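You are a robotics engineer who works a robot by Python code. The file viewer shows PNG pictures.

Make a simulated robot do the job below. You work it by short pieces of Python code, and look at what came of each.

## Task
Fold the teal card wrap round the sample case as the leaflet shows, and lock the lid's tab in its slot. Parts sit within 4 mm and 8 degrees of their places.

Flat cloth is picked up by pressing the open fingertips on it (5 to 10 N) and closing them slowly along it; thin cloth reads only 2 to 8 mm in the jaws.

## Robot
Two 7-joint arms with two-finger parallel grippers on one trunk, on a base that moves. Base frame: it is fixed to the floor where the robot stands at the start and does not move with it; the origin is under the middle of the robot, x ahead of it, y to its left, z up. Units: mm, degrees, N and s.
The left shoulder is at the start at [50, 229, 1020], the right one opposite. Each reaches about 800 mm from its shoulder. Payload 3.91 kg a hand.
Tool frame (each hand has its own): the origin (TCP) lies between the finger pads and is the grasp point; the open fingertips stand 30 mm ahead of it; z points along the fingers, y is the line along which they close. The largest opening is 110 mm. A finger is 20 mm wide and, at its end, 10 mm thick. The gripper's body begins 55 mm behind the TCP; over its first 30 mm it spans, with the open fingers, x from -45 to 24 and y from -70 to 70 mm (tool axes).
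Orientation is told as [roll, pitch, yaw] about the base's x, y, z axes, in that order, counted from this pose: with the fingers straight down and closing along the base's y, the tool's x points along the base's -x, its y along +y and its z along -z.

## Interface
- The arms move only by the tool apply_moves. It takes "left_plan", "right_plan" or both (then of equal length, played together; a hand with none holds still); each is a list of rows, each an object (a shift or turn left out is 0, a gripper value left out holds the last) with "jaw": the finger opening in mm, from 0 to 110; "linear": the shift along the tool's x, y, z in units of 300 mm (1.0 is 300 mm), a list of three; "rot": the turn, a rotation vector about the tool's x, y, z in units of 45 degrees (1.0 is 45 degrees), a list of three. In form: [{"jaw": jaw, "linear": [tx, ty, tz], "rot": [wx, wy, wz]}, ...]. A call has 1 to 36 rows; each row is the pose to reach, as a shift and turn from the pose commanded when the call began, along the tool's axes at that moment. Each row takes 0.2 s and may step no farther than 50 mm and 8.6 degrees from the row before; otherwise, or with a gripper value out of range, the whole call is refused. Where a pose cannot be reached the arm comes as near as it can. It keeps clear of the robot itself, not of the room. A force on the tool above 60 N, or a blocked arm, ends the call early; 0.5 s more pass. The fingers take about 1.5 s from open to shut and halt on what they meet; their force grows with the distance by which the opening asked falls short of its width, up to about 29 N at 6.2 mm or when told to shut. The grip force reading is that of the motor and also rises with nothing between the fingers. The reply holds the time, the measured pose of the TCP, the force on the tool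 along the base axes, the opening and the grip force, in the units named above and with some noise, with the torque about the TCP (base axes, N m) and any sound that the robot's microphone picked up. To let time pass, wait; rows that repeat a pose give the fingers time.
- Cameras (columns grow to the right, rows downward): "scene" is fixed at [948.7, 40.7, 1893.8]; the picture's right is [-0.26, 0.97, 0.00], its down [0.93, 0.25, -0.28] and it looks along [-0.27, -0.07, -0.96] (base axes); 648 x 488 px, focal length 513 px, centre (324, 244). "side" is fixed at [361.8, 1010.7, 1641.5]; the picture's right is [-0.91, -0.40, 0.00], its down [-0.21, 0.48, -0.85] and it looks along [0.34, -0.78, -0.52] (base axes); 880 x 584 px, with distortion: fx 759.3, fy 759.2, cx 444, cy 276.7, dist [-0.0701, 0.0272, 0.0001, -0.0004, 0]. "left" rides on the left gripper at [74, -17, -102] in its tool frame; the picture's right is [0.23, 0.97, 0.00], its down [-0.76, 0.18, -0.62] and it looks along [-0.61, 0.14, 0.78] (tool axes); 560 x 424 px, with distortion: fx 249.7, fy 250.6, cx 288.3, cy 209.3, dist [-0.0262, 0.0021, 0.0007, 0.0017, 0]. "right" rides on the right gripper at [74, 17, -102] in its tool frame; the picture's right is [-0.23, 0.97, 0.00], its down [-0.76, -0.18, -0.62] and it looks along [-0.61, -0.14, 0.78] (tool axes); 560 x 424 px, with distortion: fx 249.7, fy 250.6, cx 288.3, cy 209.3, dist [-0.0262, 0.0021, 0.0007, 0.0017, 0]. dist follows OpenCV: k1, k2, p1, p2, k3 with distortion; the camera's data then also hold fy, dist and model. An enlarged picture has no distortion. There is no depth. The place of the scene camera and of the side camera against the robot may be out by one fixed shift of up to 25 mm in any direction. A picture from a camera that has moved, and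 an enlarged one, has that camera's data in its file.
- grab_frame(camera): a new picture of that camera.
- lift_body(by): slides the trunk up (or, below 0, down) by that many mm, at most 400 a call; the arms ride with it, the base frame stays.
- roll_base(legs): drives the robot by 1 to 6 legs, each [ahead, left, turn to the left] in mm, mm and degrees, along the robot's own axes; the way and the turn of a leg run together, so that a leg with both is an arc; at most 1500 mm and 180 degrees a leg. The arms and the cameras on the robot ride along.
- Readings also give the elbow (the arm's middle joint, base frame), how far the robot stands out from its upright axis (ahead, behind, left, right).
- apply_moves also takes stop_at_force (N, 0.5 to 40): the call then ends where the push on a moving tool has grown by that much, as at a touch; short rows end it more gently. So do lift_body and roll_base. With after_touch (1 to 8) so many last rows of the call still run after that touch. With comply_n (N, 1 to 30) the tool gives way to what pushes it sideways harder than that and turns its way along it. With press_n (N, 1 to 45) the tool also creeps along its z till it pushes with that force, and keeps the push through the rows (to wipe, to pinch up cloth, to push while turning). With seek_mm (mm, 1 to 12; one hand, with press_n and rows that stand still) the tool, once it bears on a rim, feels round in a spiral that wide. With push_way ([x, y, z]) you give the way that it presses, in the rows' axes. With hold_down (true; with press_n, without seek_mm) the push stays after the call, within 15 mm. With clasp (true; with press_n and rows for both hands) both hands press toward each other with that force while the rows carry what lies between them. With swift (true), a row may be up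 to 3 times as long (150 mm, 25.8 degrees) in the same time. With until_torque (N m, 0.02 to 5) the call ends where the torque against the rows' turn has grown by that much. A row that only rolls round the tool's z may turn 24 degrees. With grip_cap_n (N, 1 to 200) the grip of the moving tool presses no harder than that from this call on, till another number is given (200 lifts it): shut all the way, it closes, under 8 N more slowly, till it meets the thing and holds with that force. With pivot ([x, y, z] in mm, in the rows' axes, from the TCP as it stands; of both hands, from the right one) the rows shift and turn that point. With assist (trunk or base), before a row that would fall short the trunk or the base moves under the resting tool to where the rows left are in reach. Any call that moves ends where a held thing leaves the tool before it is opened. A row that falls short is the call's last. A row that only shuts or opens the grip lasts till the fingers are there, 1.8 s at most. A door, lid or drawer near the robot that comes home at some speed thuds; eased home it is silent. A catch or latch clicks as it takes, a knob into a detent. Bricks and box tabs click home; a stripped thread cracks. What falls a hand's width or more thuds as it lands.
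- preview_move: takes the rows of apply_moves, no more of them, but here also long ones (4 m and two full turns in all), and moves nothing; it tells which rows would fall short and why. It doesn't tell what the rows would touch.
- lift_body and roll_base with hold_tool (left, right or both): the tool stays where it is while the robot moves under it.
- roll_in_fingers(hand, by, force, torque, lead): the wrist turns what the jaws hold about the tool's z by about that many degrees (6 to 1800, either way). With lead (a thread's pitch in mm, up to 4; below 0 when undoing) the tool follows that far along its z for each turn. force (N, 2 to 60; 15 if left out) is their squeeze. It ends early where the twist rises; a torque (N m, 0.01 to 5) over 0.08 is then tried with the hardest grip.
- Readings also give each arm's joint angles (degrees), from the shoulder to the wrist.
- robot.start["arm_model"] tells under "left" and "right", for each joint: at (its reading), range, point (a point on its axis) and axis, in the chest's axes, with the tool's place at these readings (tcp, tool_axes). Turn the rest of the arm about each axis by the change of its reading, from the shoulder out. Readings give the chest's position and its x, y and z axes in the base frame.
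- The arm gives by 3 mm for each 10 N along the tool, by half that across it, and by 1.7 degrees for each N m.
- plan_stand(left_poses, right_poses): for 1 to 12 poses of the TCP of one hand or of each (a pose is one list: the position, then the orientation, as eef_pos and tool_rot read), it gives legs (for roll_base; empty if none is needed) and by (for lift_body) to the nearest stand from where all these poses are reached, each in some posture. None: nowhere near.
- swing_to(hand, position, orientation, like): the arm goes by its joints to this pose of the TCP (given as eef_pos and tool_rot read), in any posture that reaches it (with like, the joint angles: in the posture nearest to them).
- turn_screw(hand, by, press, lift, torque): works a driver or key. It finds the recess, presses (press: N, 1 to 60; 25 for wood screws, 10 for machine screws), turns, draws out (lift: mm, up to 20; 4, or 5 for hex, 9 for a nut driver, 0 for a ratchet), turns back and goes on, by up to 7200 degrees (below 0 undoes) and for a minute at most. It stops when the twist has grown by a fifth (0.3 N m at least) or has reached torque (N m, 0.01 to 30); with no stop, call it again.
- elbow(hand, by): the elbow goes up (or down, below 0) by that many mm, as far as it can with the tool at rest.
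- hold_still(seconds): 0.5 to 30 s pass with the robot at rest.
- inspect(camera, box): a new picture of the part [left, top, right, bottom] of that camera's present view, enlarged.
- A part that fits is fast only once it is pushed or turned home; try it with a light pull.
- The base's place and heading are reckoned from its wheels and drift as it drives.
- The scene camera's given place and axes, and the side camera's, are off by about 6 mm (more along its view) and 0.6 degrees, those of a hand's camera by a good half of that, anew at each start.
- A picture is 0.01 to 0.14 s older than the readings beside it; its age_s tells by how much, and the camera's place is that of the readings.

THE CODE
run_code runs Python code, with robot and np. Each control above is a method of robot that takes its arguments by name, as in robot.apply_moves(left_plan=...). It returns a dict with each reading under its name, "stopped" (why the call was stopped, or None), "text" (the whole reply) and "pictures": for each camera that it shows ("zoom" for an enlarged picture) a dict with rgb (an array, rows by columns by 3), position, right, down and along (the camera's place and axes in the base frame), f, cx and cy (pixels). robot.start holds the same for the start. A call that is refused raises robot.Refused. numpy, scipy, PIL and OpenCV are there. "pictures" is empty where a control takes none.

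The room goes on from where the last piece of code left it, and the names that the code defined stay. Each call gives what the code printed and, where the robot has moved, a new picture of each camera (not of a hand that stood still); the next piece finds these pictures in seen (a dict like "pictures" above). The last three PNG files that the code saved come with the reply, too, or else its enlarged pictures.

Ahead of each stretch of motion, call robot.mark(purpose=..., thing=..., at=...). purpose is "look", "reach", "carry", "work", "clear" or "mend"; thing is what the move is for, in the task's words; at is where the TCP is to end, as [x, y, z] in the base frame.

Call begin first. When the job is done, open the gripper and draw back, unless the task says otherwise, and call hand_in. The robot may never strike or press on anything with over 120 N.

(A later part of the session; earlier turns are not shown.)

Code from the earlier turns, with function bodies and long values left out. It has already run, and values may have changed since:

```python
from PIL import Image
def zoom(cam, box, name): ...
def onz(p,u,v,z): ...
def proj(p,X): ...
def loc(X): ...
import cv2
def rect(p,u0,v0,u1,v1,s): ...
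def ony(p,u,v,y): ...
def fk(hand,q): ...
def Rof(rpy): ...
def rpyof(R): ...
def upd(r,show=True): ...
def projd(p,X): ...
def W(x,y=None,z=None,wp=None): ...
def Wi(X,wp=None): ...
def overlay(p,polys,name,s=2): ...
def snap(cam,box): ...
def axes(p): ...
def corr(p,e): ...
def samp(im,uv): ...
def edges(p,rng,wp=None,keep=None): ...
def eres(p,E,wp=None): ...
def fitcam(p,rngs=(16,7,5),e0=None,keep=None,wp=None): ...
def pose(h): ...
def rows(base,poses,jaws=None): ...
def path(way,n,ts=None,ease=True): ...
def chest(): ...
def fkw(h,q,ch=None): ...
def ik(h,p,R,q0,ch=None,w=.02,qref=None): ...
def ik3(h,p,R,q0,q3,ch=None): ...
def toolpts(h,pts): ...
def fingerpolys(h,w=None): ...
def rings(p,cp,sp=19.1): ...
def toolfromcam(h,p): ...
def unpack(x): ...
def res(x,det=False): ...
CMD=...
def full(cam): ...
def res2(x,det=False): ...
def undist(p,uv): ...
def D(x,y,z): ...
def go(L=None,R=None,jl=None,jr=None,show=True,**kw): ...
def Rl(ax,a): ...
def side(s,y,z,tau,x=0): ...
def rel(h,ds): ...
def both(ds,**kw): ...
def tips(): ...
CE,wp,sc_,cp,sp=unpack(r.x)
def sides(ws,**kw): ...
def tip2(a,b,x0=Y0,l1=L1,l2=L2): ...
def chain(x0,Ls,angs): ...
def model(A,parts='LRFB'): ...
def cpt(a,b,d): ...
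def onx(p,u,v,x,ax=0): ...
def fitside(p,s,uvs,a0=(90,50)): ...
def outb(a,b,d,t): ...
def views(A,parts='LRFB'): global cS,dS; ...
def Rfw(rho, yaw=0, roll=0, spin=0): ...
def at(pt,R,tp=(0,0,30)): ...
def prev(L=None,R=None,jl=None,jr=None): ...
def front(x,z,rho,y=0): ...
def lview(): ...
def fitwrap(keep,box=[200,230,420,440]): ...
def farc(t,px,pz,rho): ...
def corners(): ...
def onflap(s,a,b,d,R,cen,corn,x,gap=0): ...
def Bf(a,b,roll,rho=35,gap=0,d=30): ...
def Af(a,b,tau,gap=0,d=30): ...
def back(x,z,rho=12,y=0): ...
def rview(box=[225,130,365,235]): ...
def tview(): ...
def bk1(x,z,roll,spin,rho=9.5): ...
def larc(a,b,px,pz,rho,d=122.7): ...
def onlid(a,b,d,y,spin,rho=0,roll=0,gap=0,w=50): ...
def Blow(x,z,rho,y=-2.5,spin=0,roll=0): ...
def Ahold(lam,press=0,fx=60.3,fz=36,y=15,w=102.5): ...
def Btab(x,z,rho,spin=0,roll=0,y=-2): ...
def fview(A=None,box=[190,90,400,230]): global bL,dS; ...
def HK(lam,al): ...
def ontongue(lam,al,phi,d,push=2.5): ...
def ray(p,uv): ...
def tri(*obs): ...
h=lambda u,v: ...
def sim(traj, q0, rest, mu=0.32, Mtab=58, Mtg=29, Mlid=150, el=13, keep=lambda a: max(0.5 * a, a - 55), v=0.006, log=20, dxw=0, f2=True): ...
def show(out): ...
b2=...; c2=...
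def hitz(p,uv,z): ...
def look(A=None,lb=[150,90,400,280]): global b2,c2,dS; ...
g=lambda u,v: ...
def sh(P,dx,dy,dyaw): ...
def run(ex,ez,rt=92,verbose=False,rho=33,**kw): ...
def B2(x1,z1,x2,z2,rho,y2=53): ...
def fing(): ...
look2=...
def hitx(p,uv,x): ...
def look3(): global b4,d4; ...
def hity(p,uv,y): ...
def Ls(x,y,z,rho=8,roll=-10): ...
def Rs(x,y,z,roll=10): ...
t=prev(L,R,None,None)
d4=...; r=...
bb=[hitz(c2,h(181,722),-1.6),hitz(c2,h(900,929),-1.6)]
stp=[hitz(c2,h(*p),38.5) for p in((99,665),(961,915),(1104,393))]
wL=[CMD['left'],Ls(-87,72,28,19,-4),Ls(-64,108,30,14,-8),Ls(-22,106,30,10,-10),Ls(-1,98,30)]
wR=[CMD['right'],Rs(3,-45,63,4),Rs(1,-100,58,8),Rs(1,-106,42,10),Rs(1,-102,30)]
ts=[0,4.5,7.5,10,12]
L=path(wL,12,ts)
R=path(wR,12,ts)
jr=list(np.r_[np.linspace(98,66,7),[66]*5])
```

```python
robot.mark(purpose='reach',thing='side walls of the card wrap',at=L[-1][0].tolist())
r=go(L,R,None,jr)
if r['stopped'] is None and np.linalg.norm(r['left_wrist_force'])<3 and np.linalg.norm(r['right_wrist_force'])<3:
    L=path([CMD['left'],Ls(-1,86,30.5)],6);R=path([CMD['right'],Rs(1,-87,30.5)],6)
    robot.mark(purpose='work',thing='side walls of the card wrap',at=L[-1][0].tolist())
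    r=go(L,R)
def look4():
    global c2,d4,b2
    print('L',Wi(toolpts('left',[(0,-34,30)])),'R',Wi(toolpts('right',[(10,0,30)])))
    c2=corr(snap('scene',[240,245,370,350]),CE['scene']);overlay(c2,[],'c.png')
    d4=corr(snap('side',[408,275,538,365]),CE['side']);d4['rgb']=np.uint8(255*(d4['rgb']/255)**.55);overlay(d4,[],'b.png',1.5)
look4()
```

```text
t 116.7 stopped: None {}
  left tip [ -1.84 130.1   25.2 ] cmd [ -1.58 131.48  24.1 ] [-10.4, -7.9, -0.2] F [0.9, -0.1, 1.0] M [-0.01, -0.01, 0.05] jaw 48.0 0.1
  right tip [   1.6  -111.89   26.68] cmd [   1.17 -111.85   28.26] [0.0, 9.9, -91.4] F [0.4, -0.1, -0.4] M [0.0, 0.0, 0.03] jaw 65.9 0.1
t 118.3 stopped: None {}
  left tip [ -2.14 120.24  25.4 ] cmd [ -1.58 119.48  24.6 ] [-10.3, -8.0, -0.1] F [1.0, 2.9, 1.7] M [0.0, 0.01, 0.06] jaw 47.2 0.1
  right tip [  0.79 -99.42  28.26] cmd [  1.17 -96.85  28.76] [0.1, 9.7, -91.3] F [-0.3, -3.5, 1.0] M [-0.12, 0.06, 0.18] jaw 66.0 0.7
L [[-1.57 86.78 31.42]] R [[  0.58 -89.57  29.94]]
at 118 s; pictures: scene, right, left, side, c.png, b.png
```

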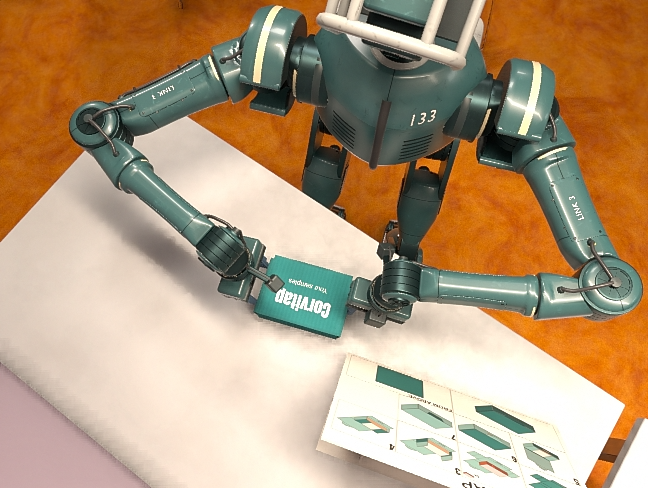

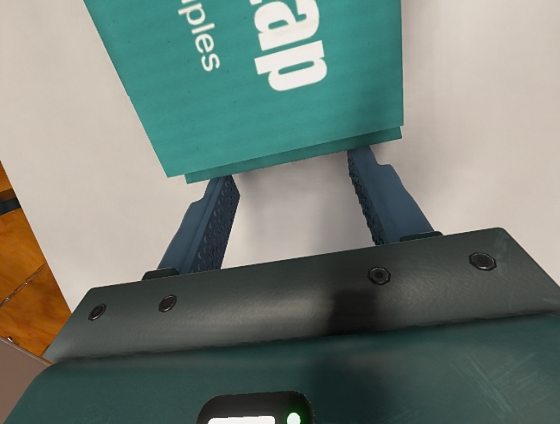

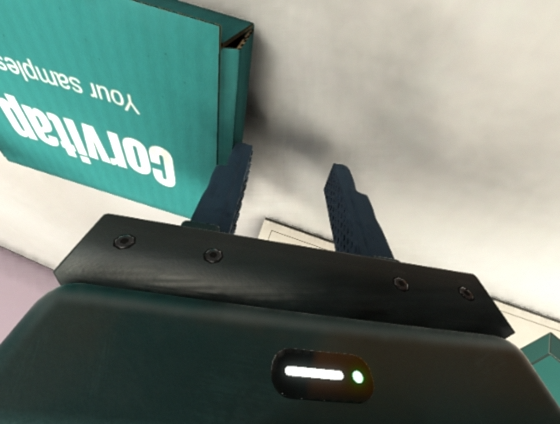

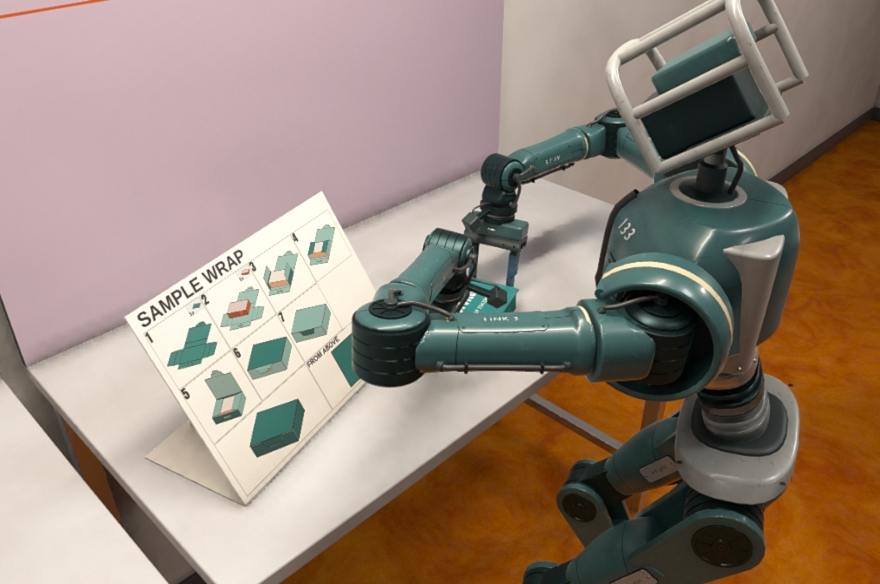

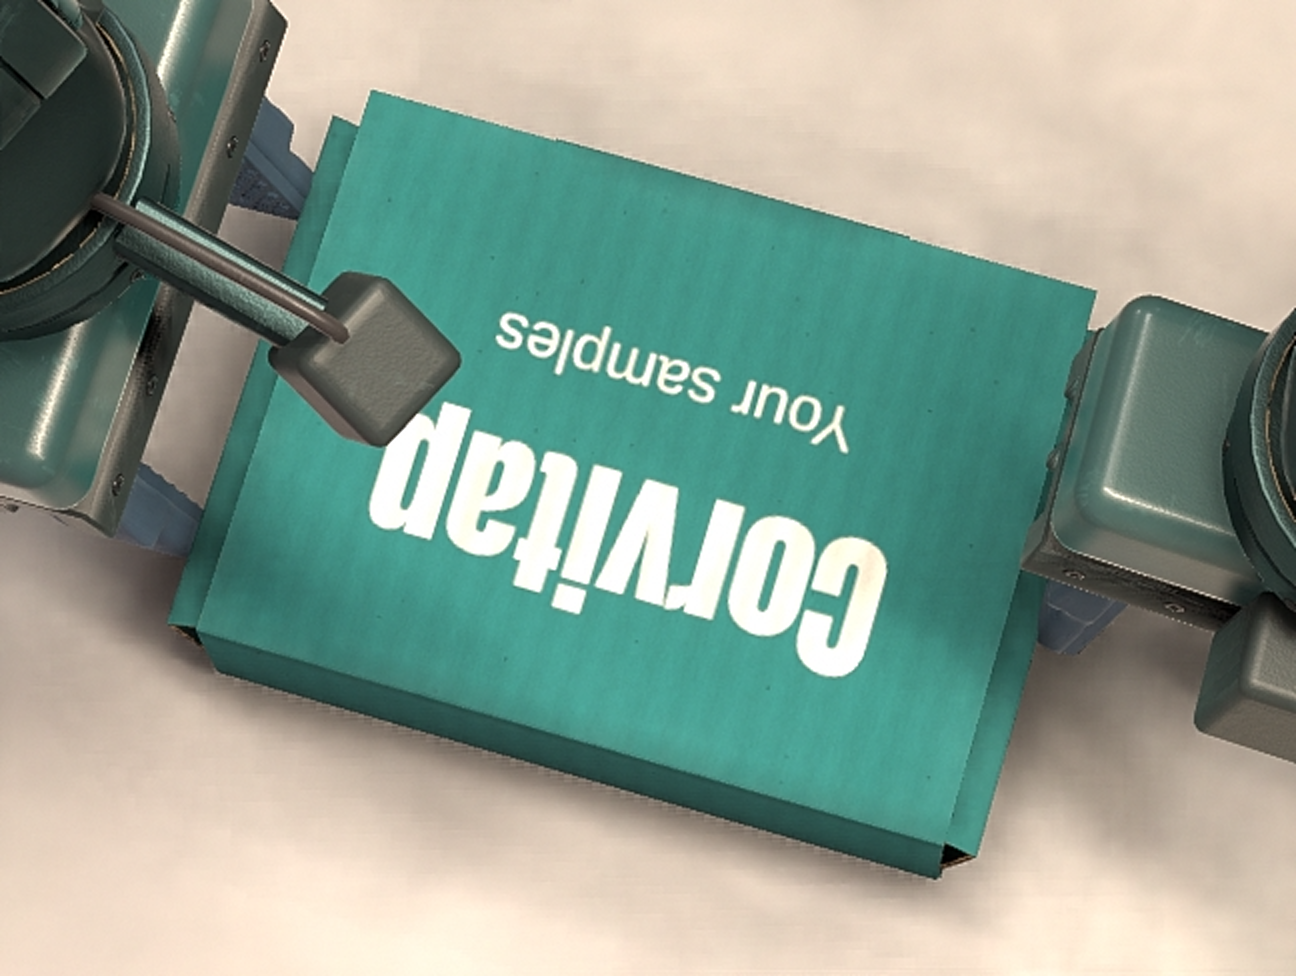

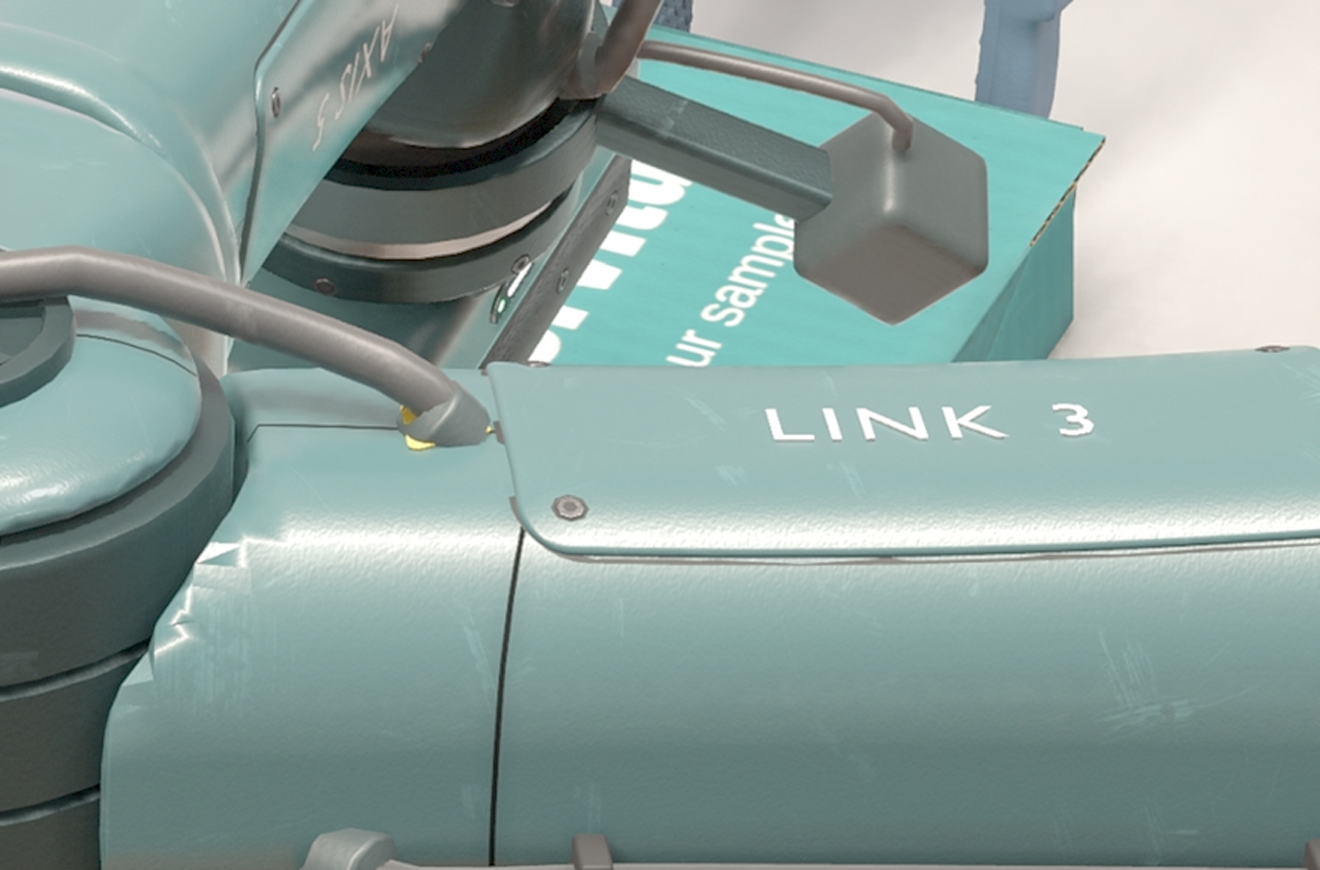

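```python
print([hitz(c2,h(*p),39.5) for p in((332,115),(167,624),(977,856))],[hitz(c2,h(*p),43) for p in((372,90),(1096,291),(196,631),(944,844))])
L=path([CMD['left'],Ls(-1,81,31)],5);R=path([CMD['right'],Rs(1,-82,31.2)],5)
robot.mark(purpose='work',thing='side walls of the card wrap',at=L[-1][0].tolist())
r=go(L,R,stop_at_force=7);look4()
b2=corr(snap('left',[170,0,310,105]),CE['left']);b2['rgb']=np.uint8(255*(b2['rgb']/255)**.65);overlay(b2,[],'a.png',1.5)
```

```text
[array([-54.46, -92.96,  39.5 ]), array([ 61.11, -89.61,  39.5 ]), array([55.99, 87.69, 39.5 ])] [array([-61.61, -85.88,  43.  ]), array([-66.11,  76.96,  43.  ]), array([ 61.04, -82.66,  43.  ]), array([56.08, 80.44, 43.  ])]
t 119.5 stopped: None {}
  left tip [ -2.73 115.41  24.7 ] cmd [ -1.58 114.48  25.1 ] [-10.3, -8.0, -0.1] F [1.3, 5.9, 2.5] M [0.02, -0.07, 0.03] jaw 46.7 0.0
  right tip [  1.09 -96.06  26.45] cmd [  1.17 -91.85  29.46] [0.0, 9.6, -91.3] F [0.2, -5.2, -0.5] M [-0.14, 0.01, 0.04] jaw 65.9 0.1
L [[-2.16 81.95 30.72]] R [[  0.88 -86.2   28.12]]
at 120 s; pictures: scene, right, left, side, c.png, b.png, a.png
```

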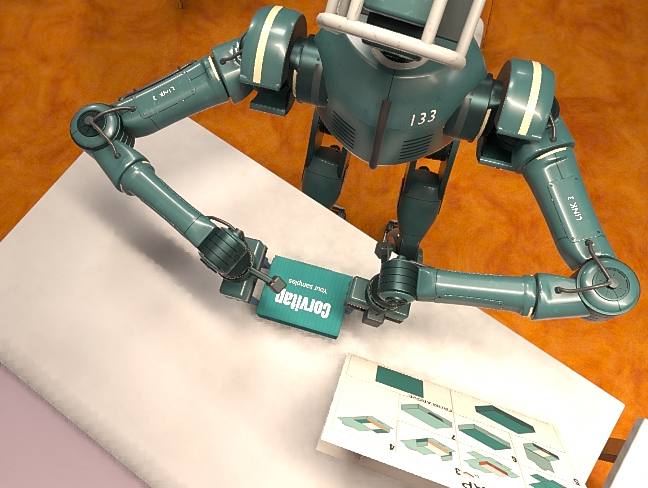

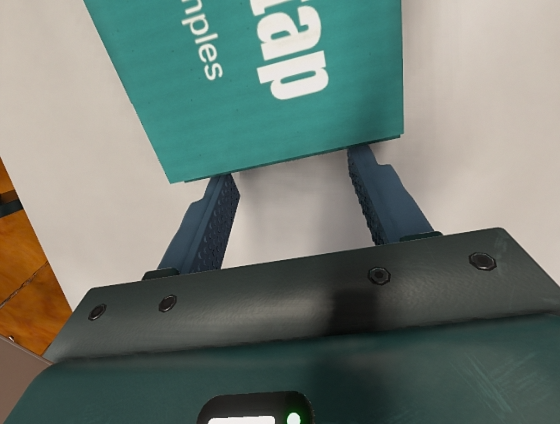

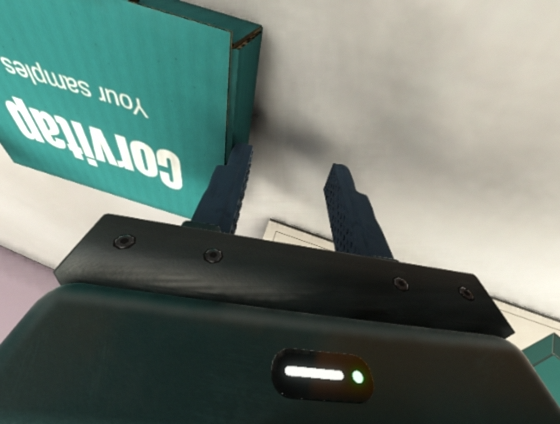

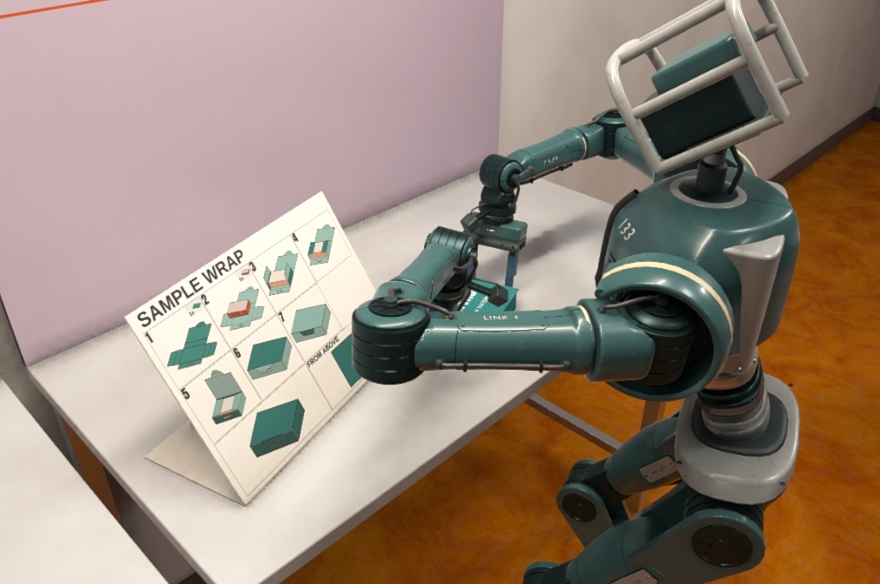

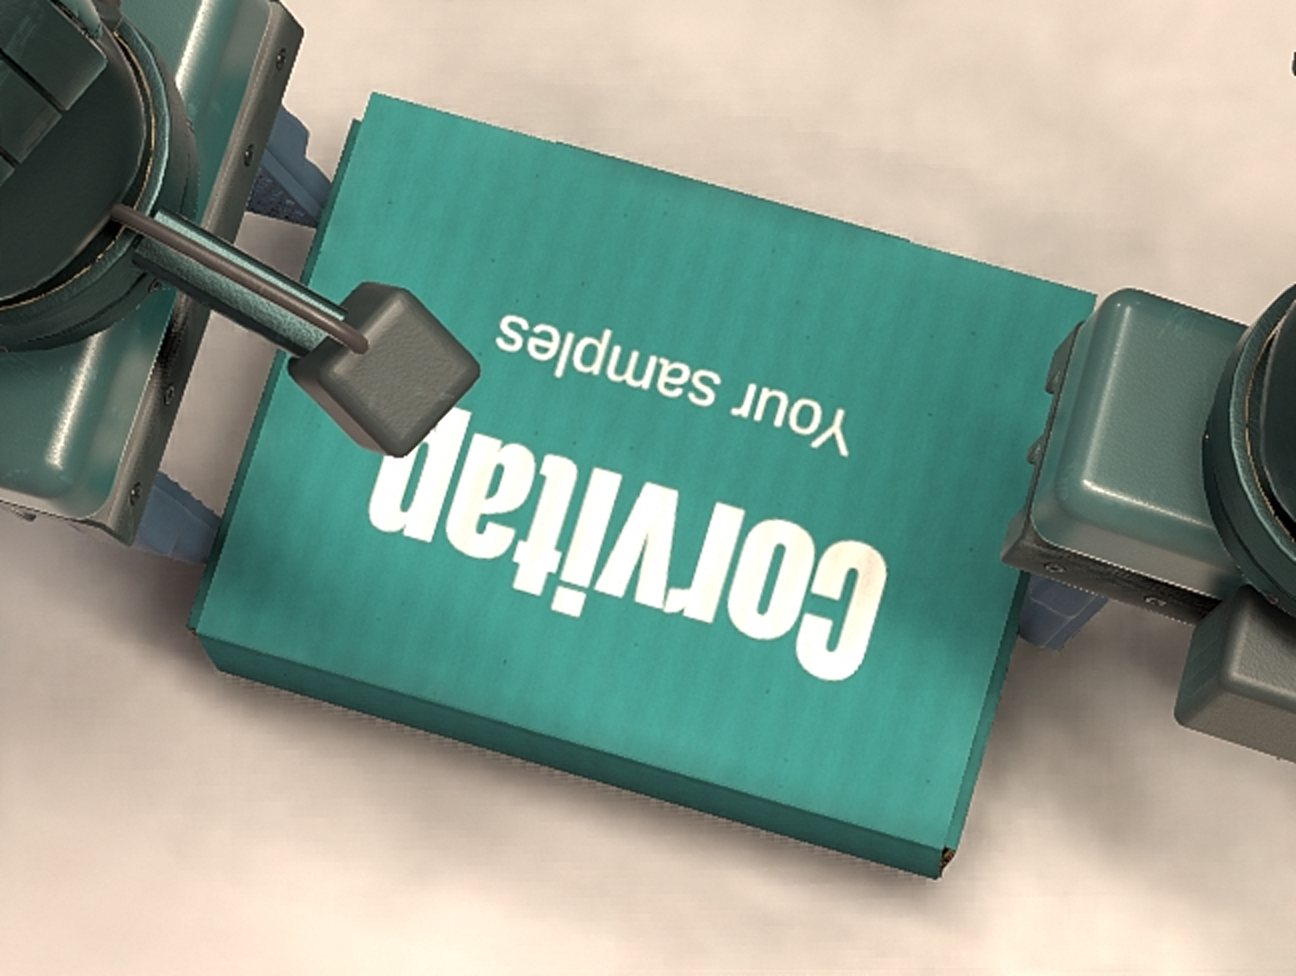

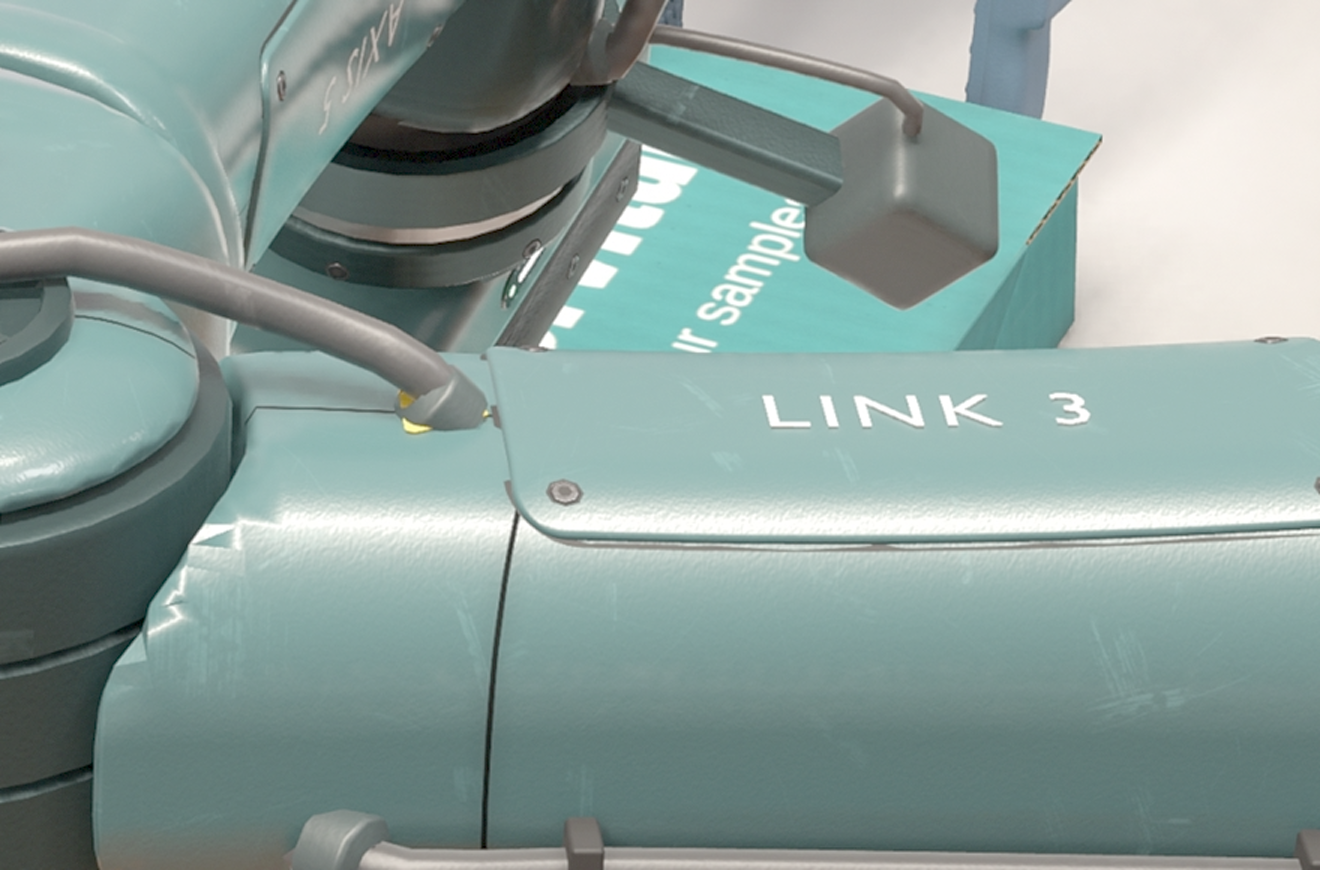

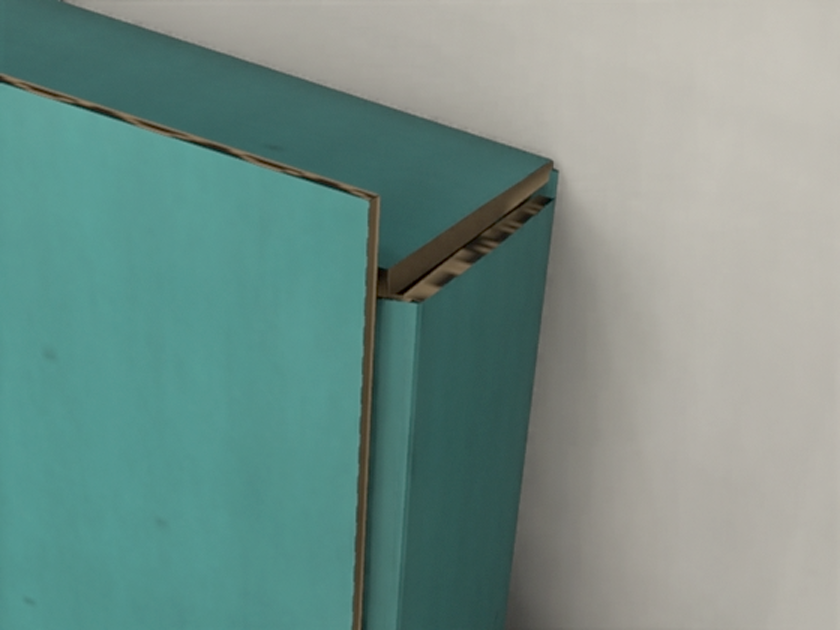

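```python
L=path([CMD['left'],Ls(-1,89,31),Ls(-3,101,38)],6,[0,3,6]);R=path([CMD['right'],Rs(1,-90,31.2),Rs(0,-103,38)],6,[0,3,6])
robot.mark(purpose='clear',thing='side walls of the card wrap',at=L[-1][0].tolist())
r=go(L,R);look4()
b2=corr(snap('left',[130,0,290,120]),CE['left']);b2['rgb']=np.uint8(255*(b2['rgb']/255)**.65);overlay(b2,[],'a.png',1.5)
```

```text
t 121.2 stopped: None {}
  left tip [ -5.16 135.16  32.8 ] cmd [ -3.58 134.48  32.1 ] [-10.4, -7.9, -0.2] F [0.0, 0.1, -0.1] M [0.02, 0.01, -0.02] jaw 47.8 0.0
  right tip [   0.68 -112.78   34.39] cmd [   0.17 -112.85   36.26] [-0.1, 10.0, -91.3] F [-0.3, 0.5, -0.7] M [0.0, -0.02, 0.02] jaw 65.9 0.1
L [[ -4.65 101.71  38.88]] R [[   0.47 -102.94   36.12]]
at 121 s; pictures: scene, right, left, side, c.png, b.png, a.png
```

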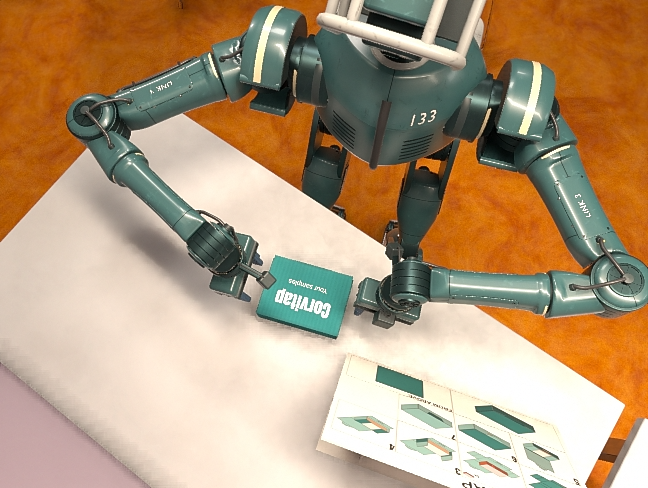

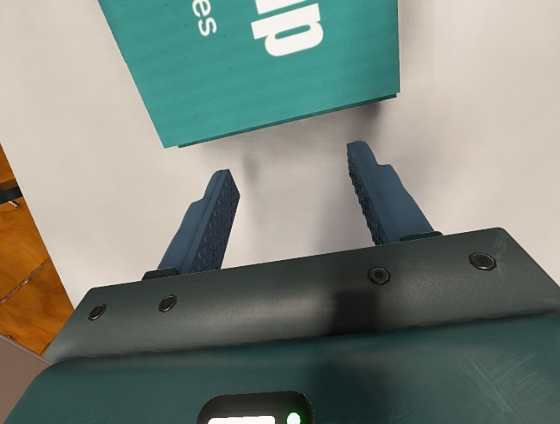

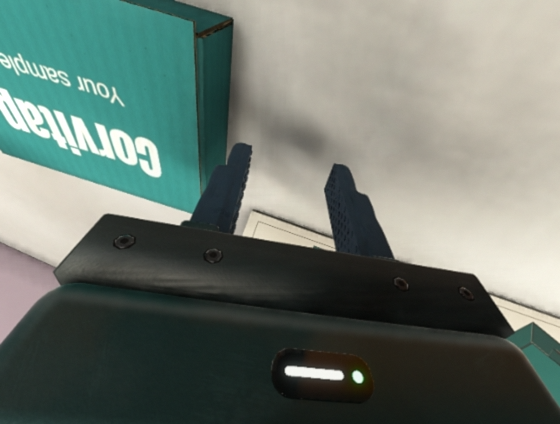

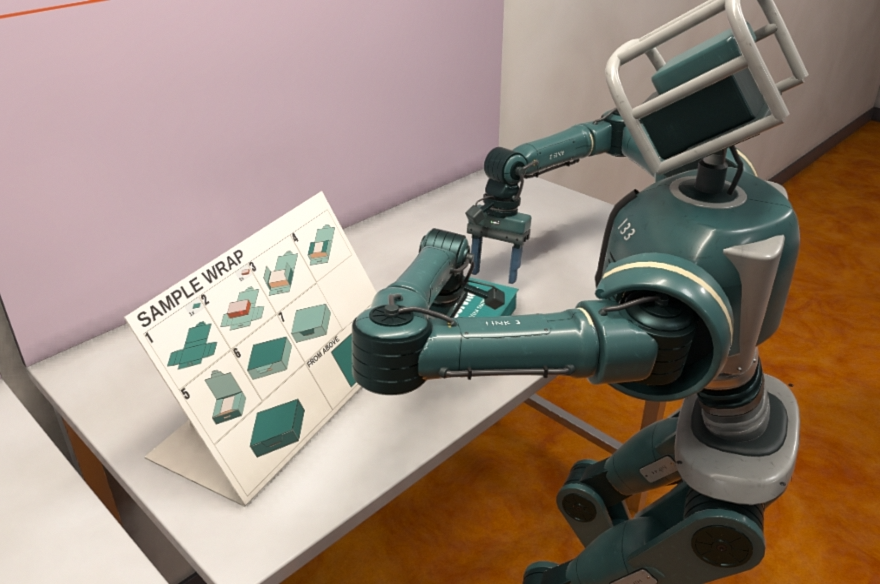

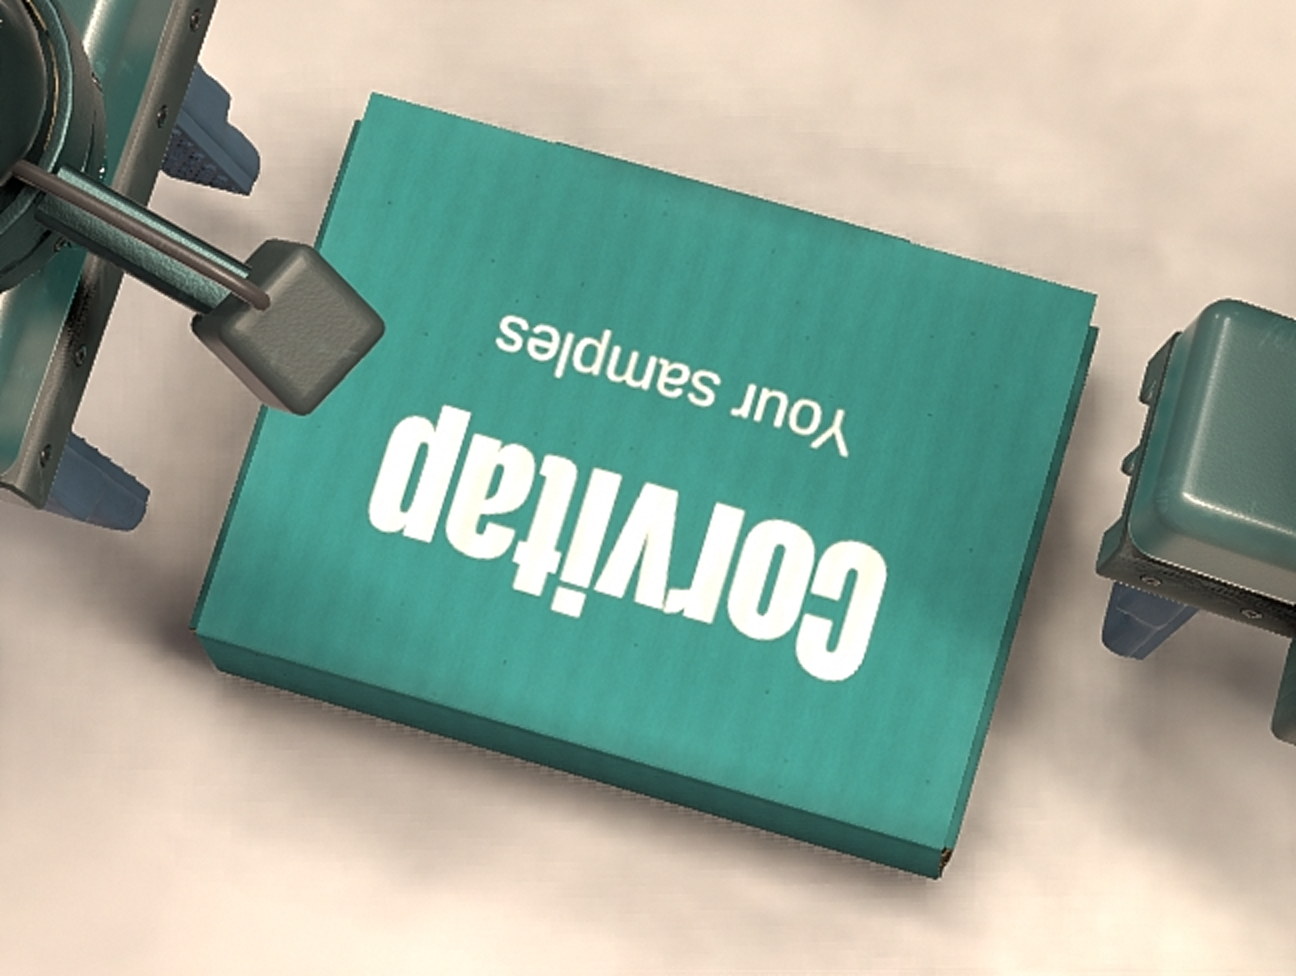

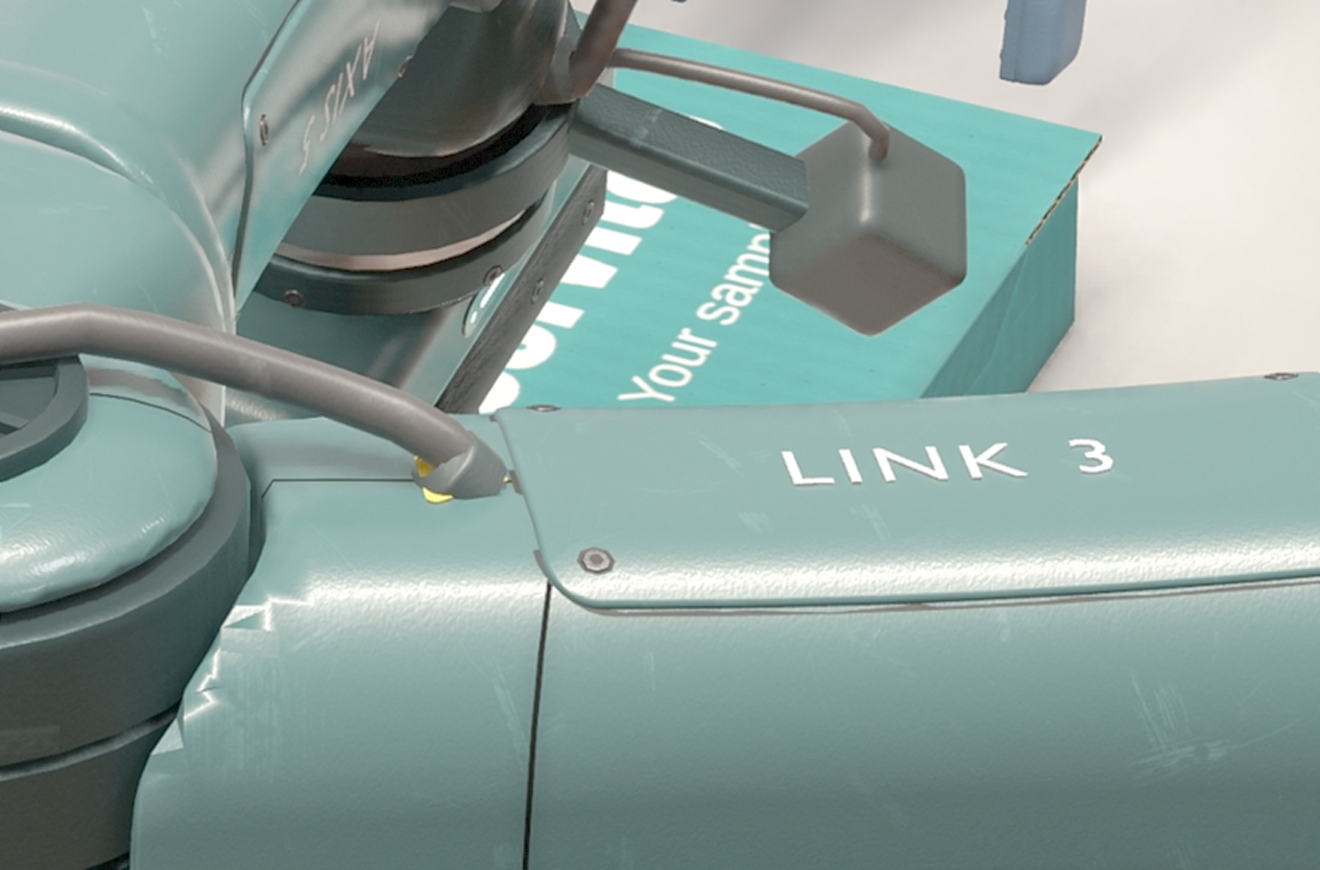

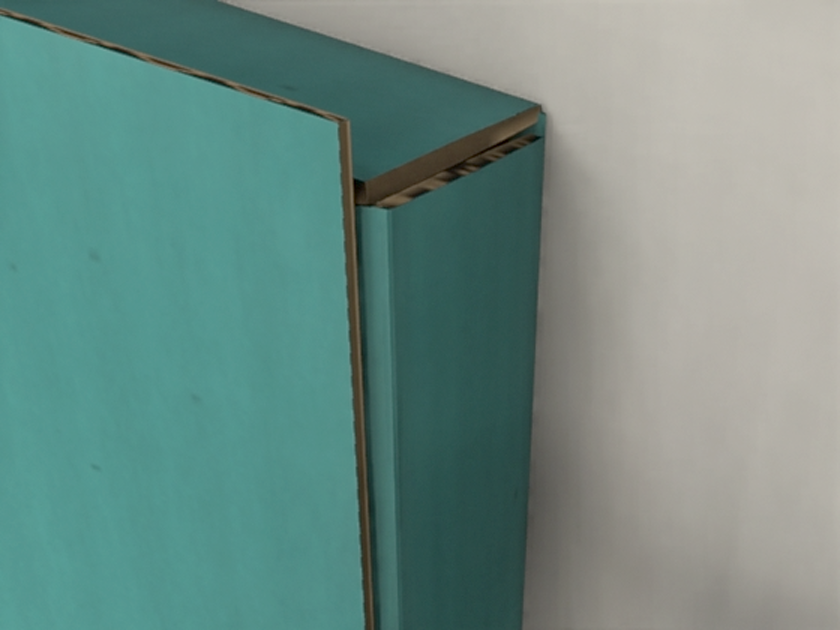

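```python
L=path([CMD['left'],Ls(-35,118,85,8,-9),Ls(-115,125,145,8,-8)],8);R=path([CMD['right'],Rs(-15,-128,85,8),Rs(-60,-175,145,5)],8)
jl=list(np.linspace(52,100,8));jr=list(np.linspace(70,100,8))
t=prev(L,R,jl,jr);print(t)
if 'short' not in t:
    robot.mark(purpose='clear',thing='card wrap',at=L[-1][0].tolist())
    r=go(L,R,jl,jr);look4()
    b2=corr(snap('left',[60,130,260,280]),CE['left']);b2['rgb']=np.uint8(255*(b2['rgb']/255)**.65);overlay(b2,[],'a.png',2)
```

```text
every row is in reach
t 123.1 stopped: None {}
  left tip [-117.85  157.75  141.12] cmd [-115.59  158.66  140.27] [-8.0, -8.1, -0.4] F [-0.6, -0.9, -1.2] M [-0.02, 0.0, 0.0] jaw 99.1 0.1
  right tip [ -59.68 -185.75  142.45] cmd [ -59.83 -184.96  144.13] [-0.2, 5.1, -91.4] F [-0.4, -0.5, 0.6] M [0.03, -0.01, -0.01] jaw 100.0 0.0
L [[-117.27  124.08  145.8 ]] R [[ -59.87 -175.79  143.34]]
at 123 s; pictures: scene, right, left, side, c.png, b.png, a.png
```

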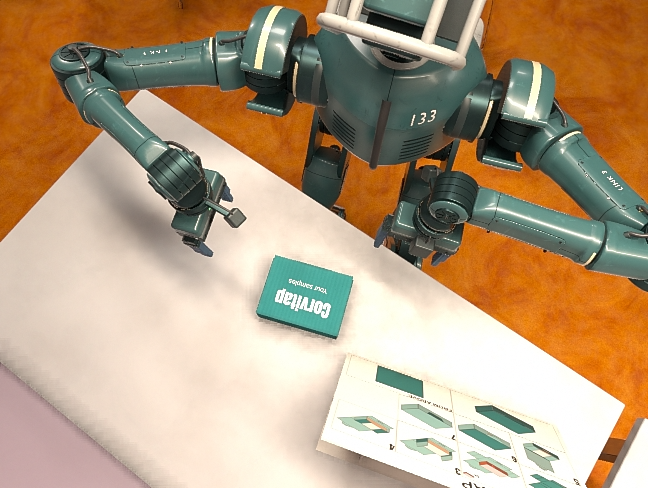

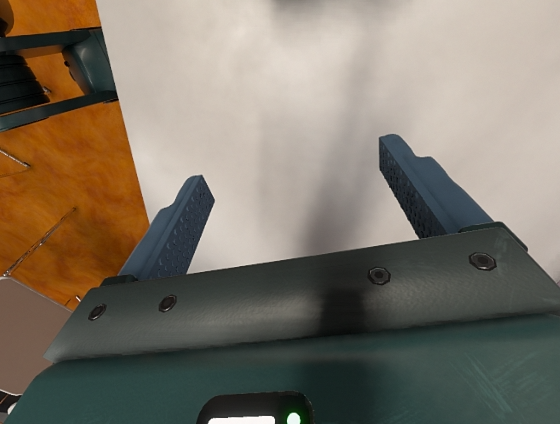

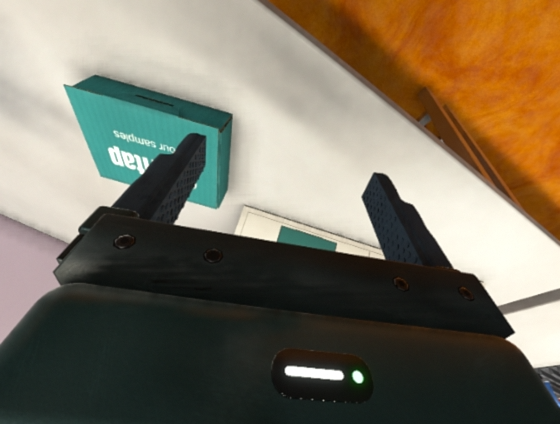

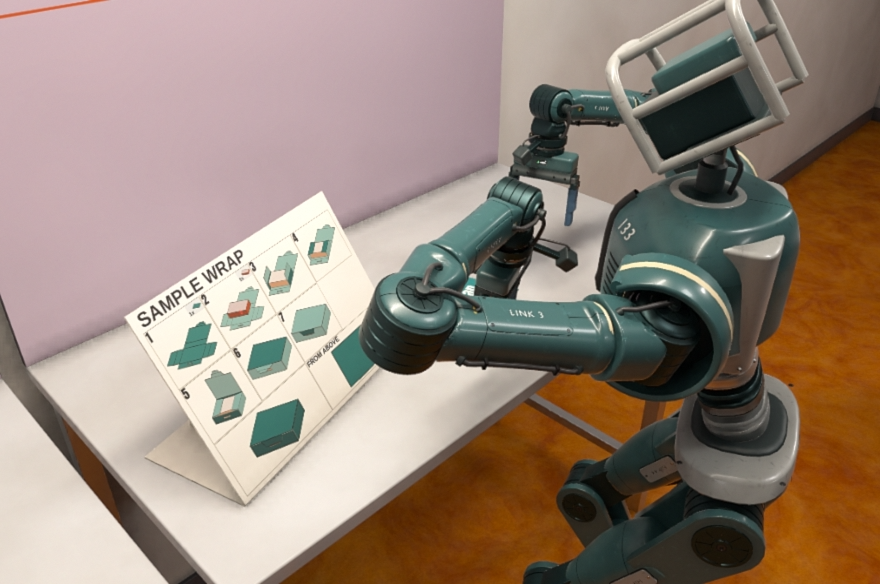

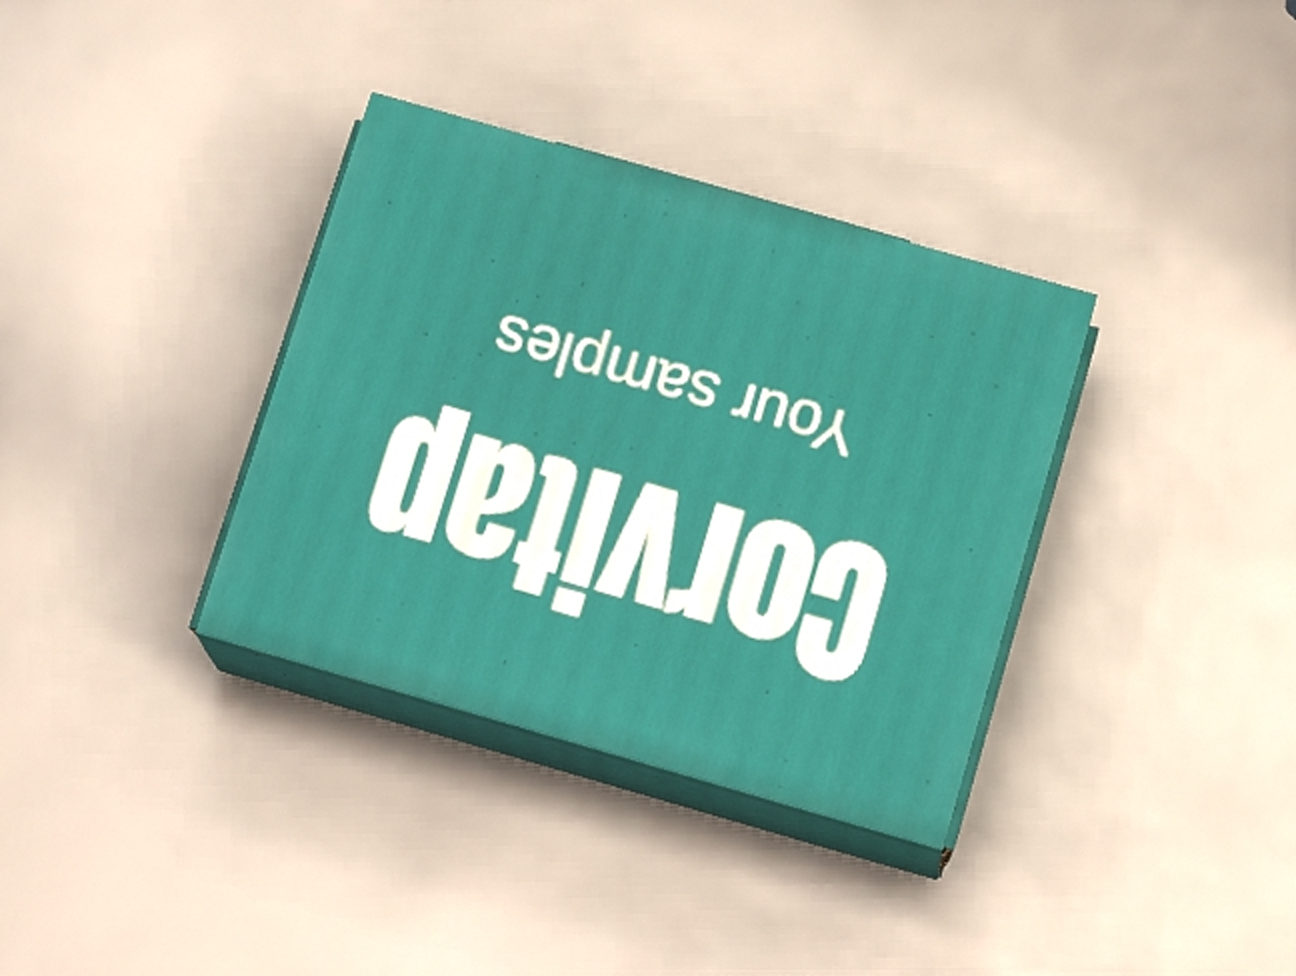

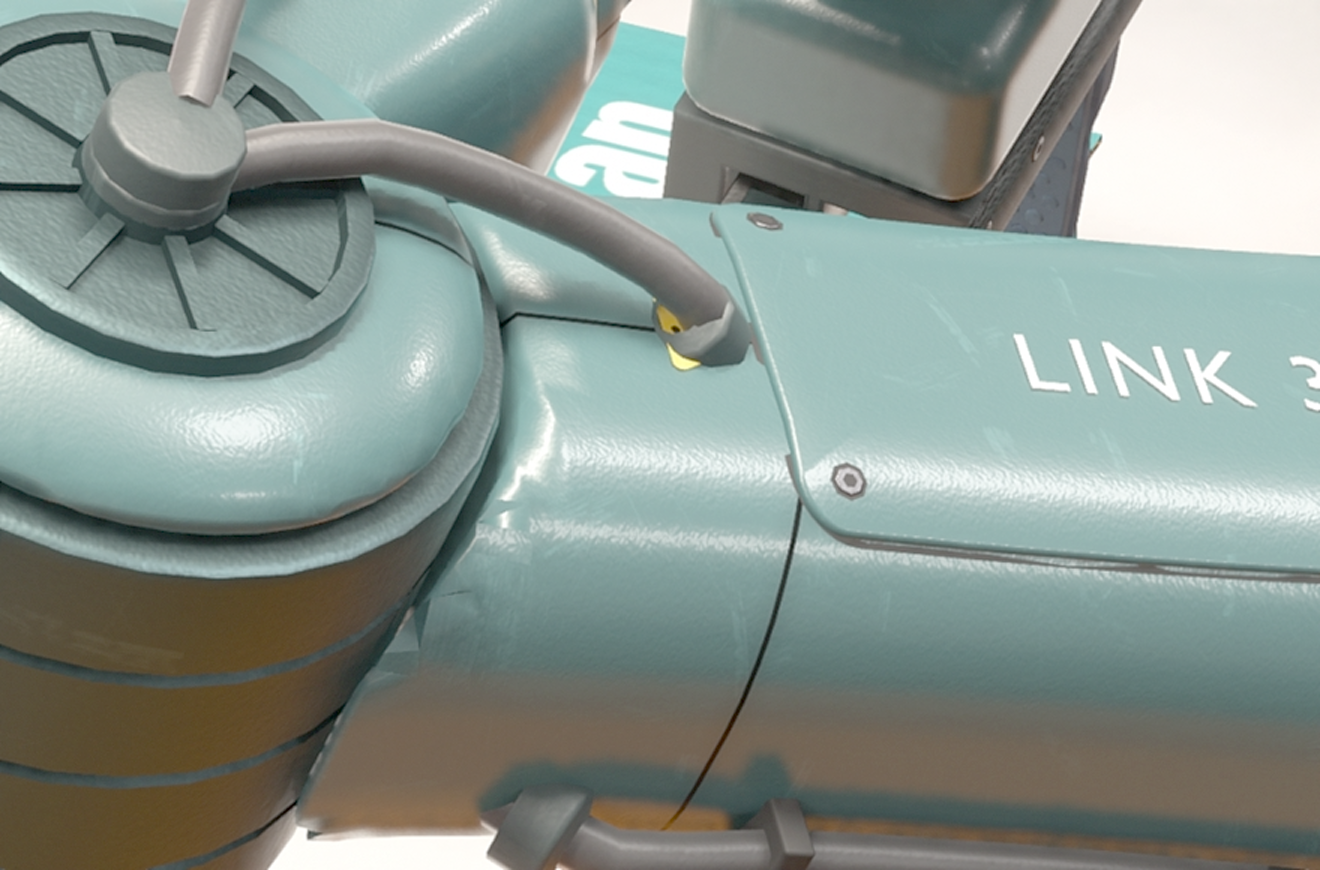

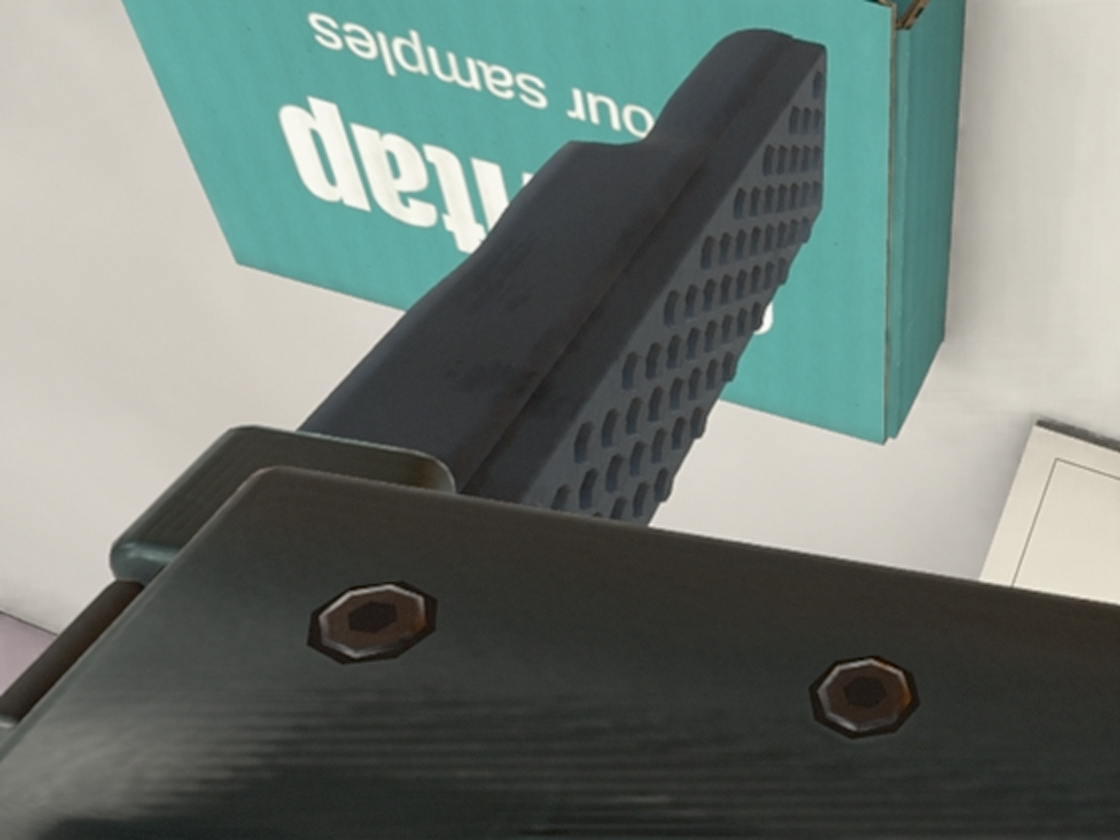

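```python
b2=corr(snap('left',[55,55,245,197]),CE['left']);b2['rgb']=np.uint8(255*(b2['rgb']/255)**.6)
Image.fromarray(cv2.resize(b2['rgb'],None,fx=2,fy=2,interpolation=cv2.INTER_CUBIC)[::-1,::-1].copy()).save('a.png')
lid=np.array([hitz(c2,h(*p),43) for p in((372,93),(1097,295),(196,634),(943,849))]);st=np.array([hitz(c2,h(*p),39.5) for p in((355,120),(1099,327),(190,628),(951,849))]);bt=np.array([hitz(c2,h(*p),-1.6) for p in((219,670),(937,879))])
ey=(lid[1]-lid[0]+lid[3]-lid[2]);ey/=np.linalg.norm(ey);ex=np.array([ey[1],-ey[0],0]);c0=lid.mean(0)
print('side wall tops y',(st-c0)@ey,'(upright: 83.4)');print('back wall lean deg',np.degrees(np.arctan((bt.mean(0)-lid[2:].mean(0))@ex/44.6)))
lf=snap('side',[235,385,325,465]);Image.fromarray(lf['rgb']).save('b.png')
```

```text
side wall tops y [-83.8   83.86 -83.82  83.03] (upright: 83.4)
back wall lean deg 1.7527251439334688
at 123 s; pictures: a.png, b.png
```

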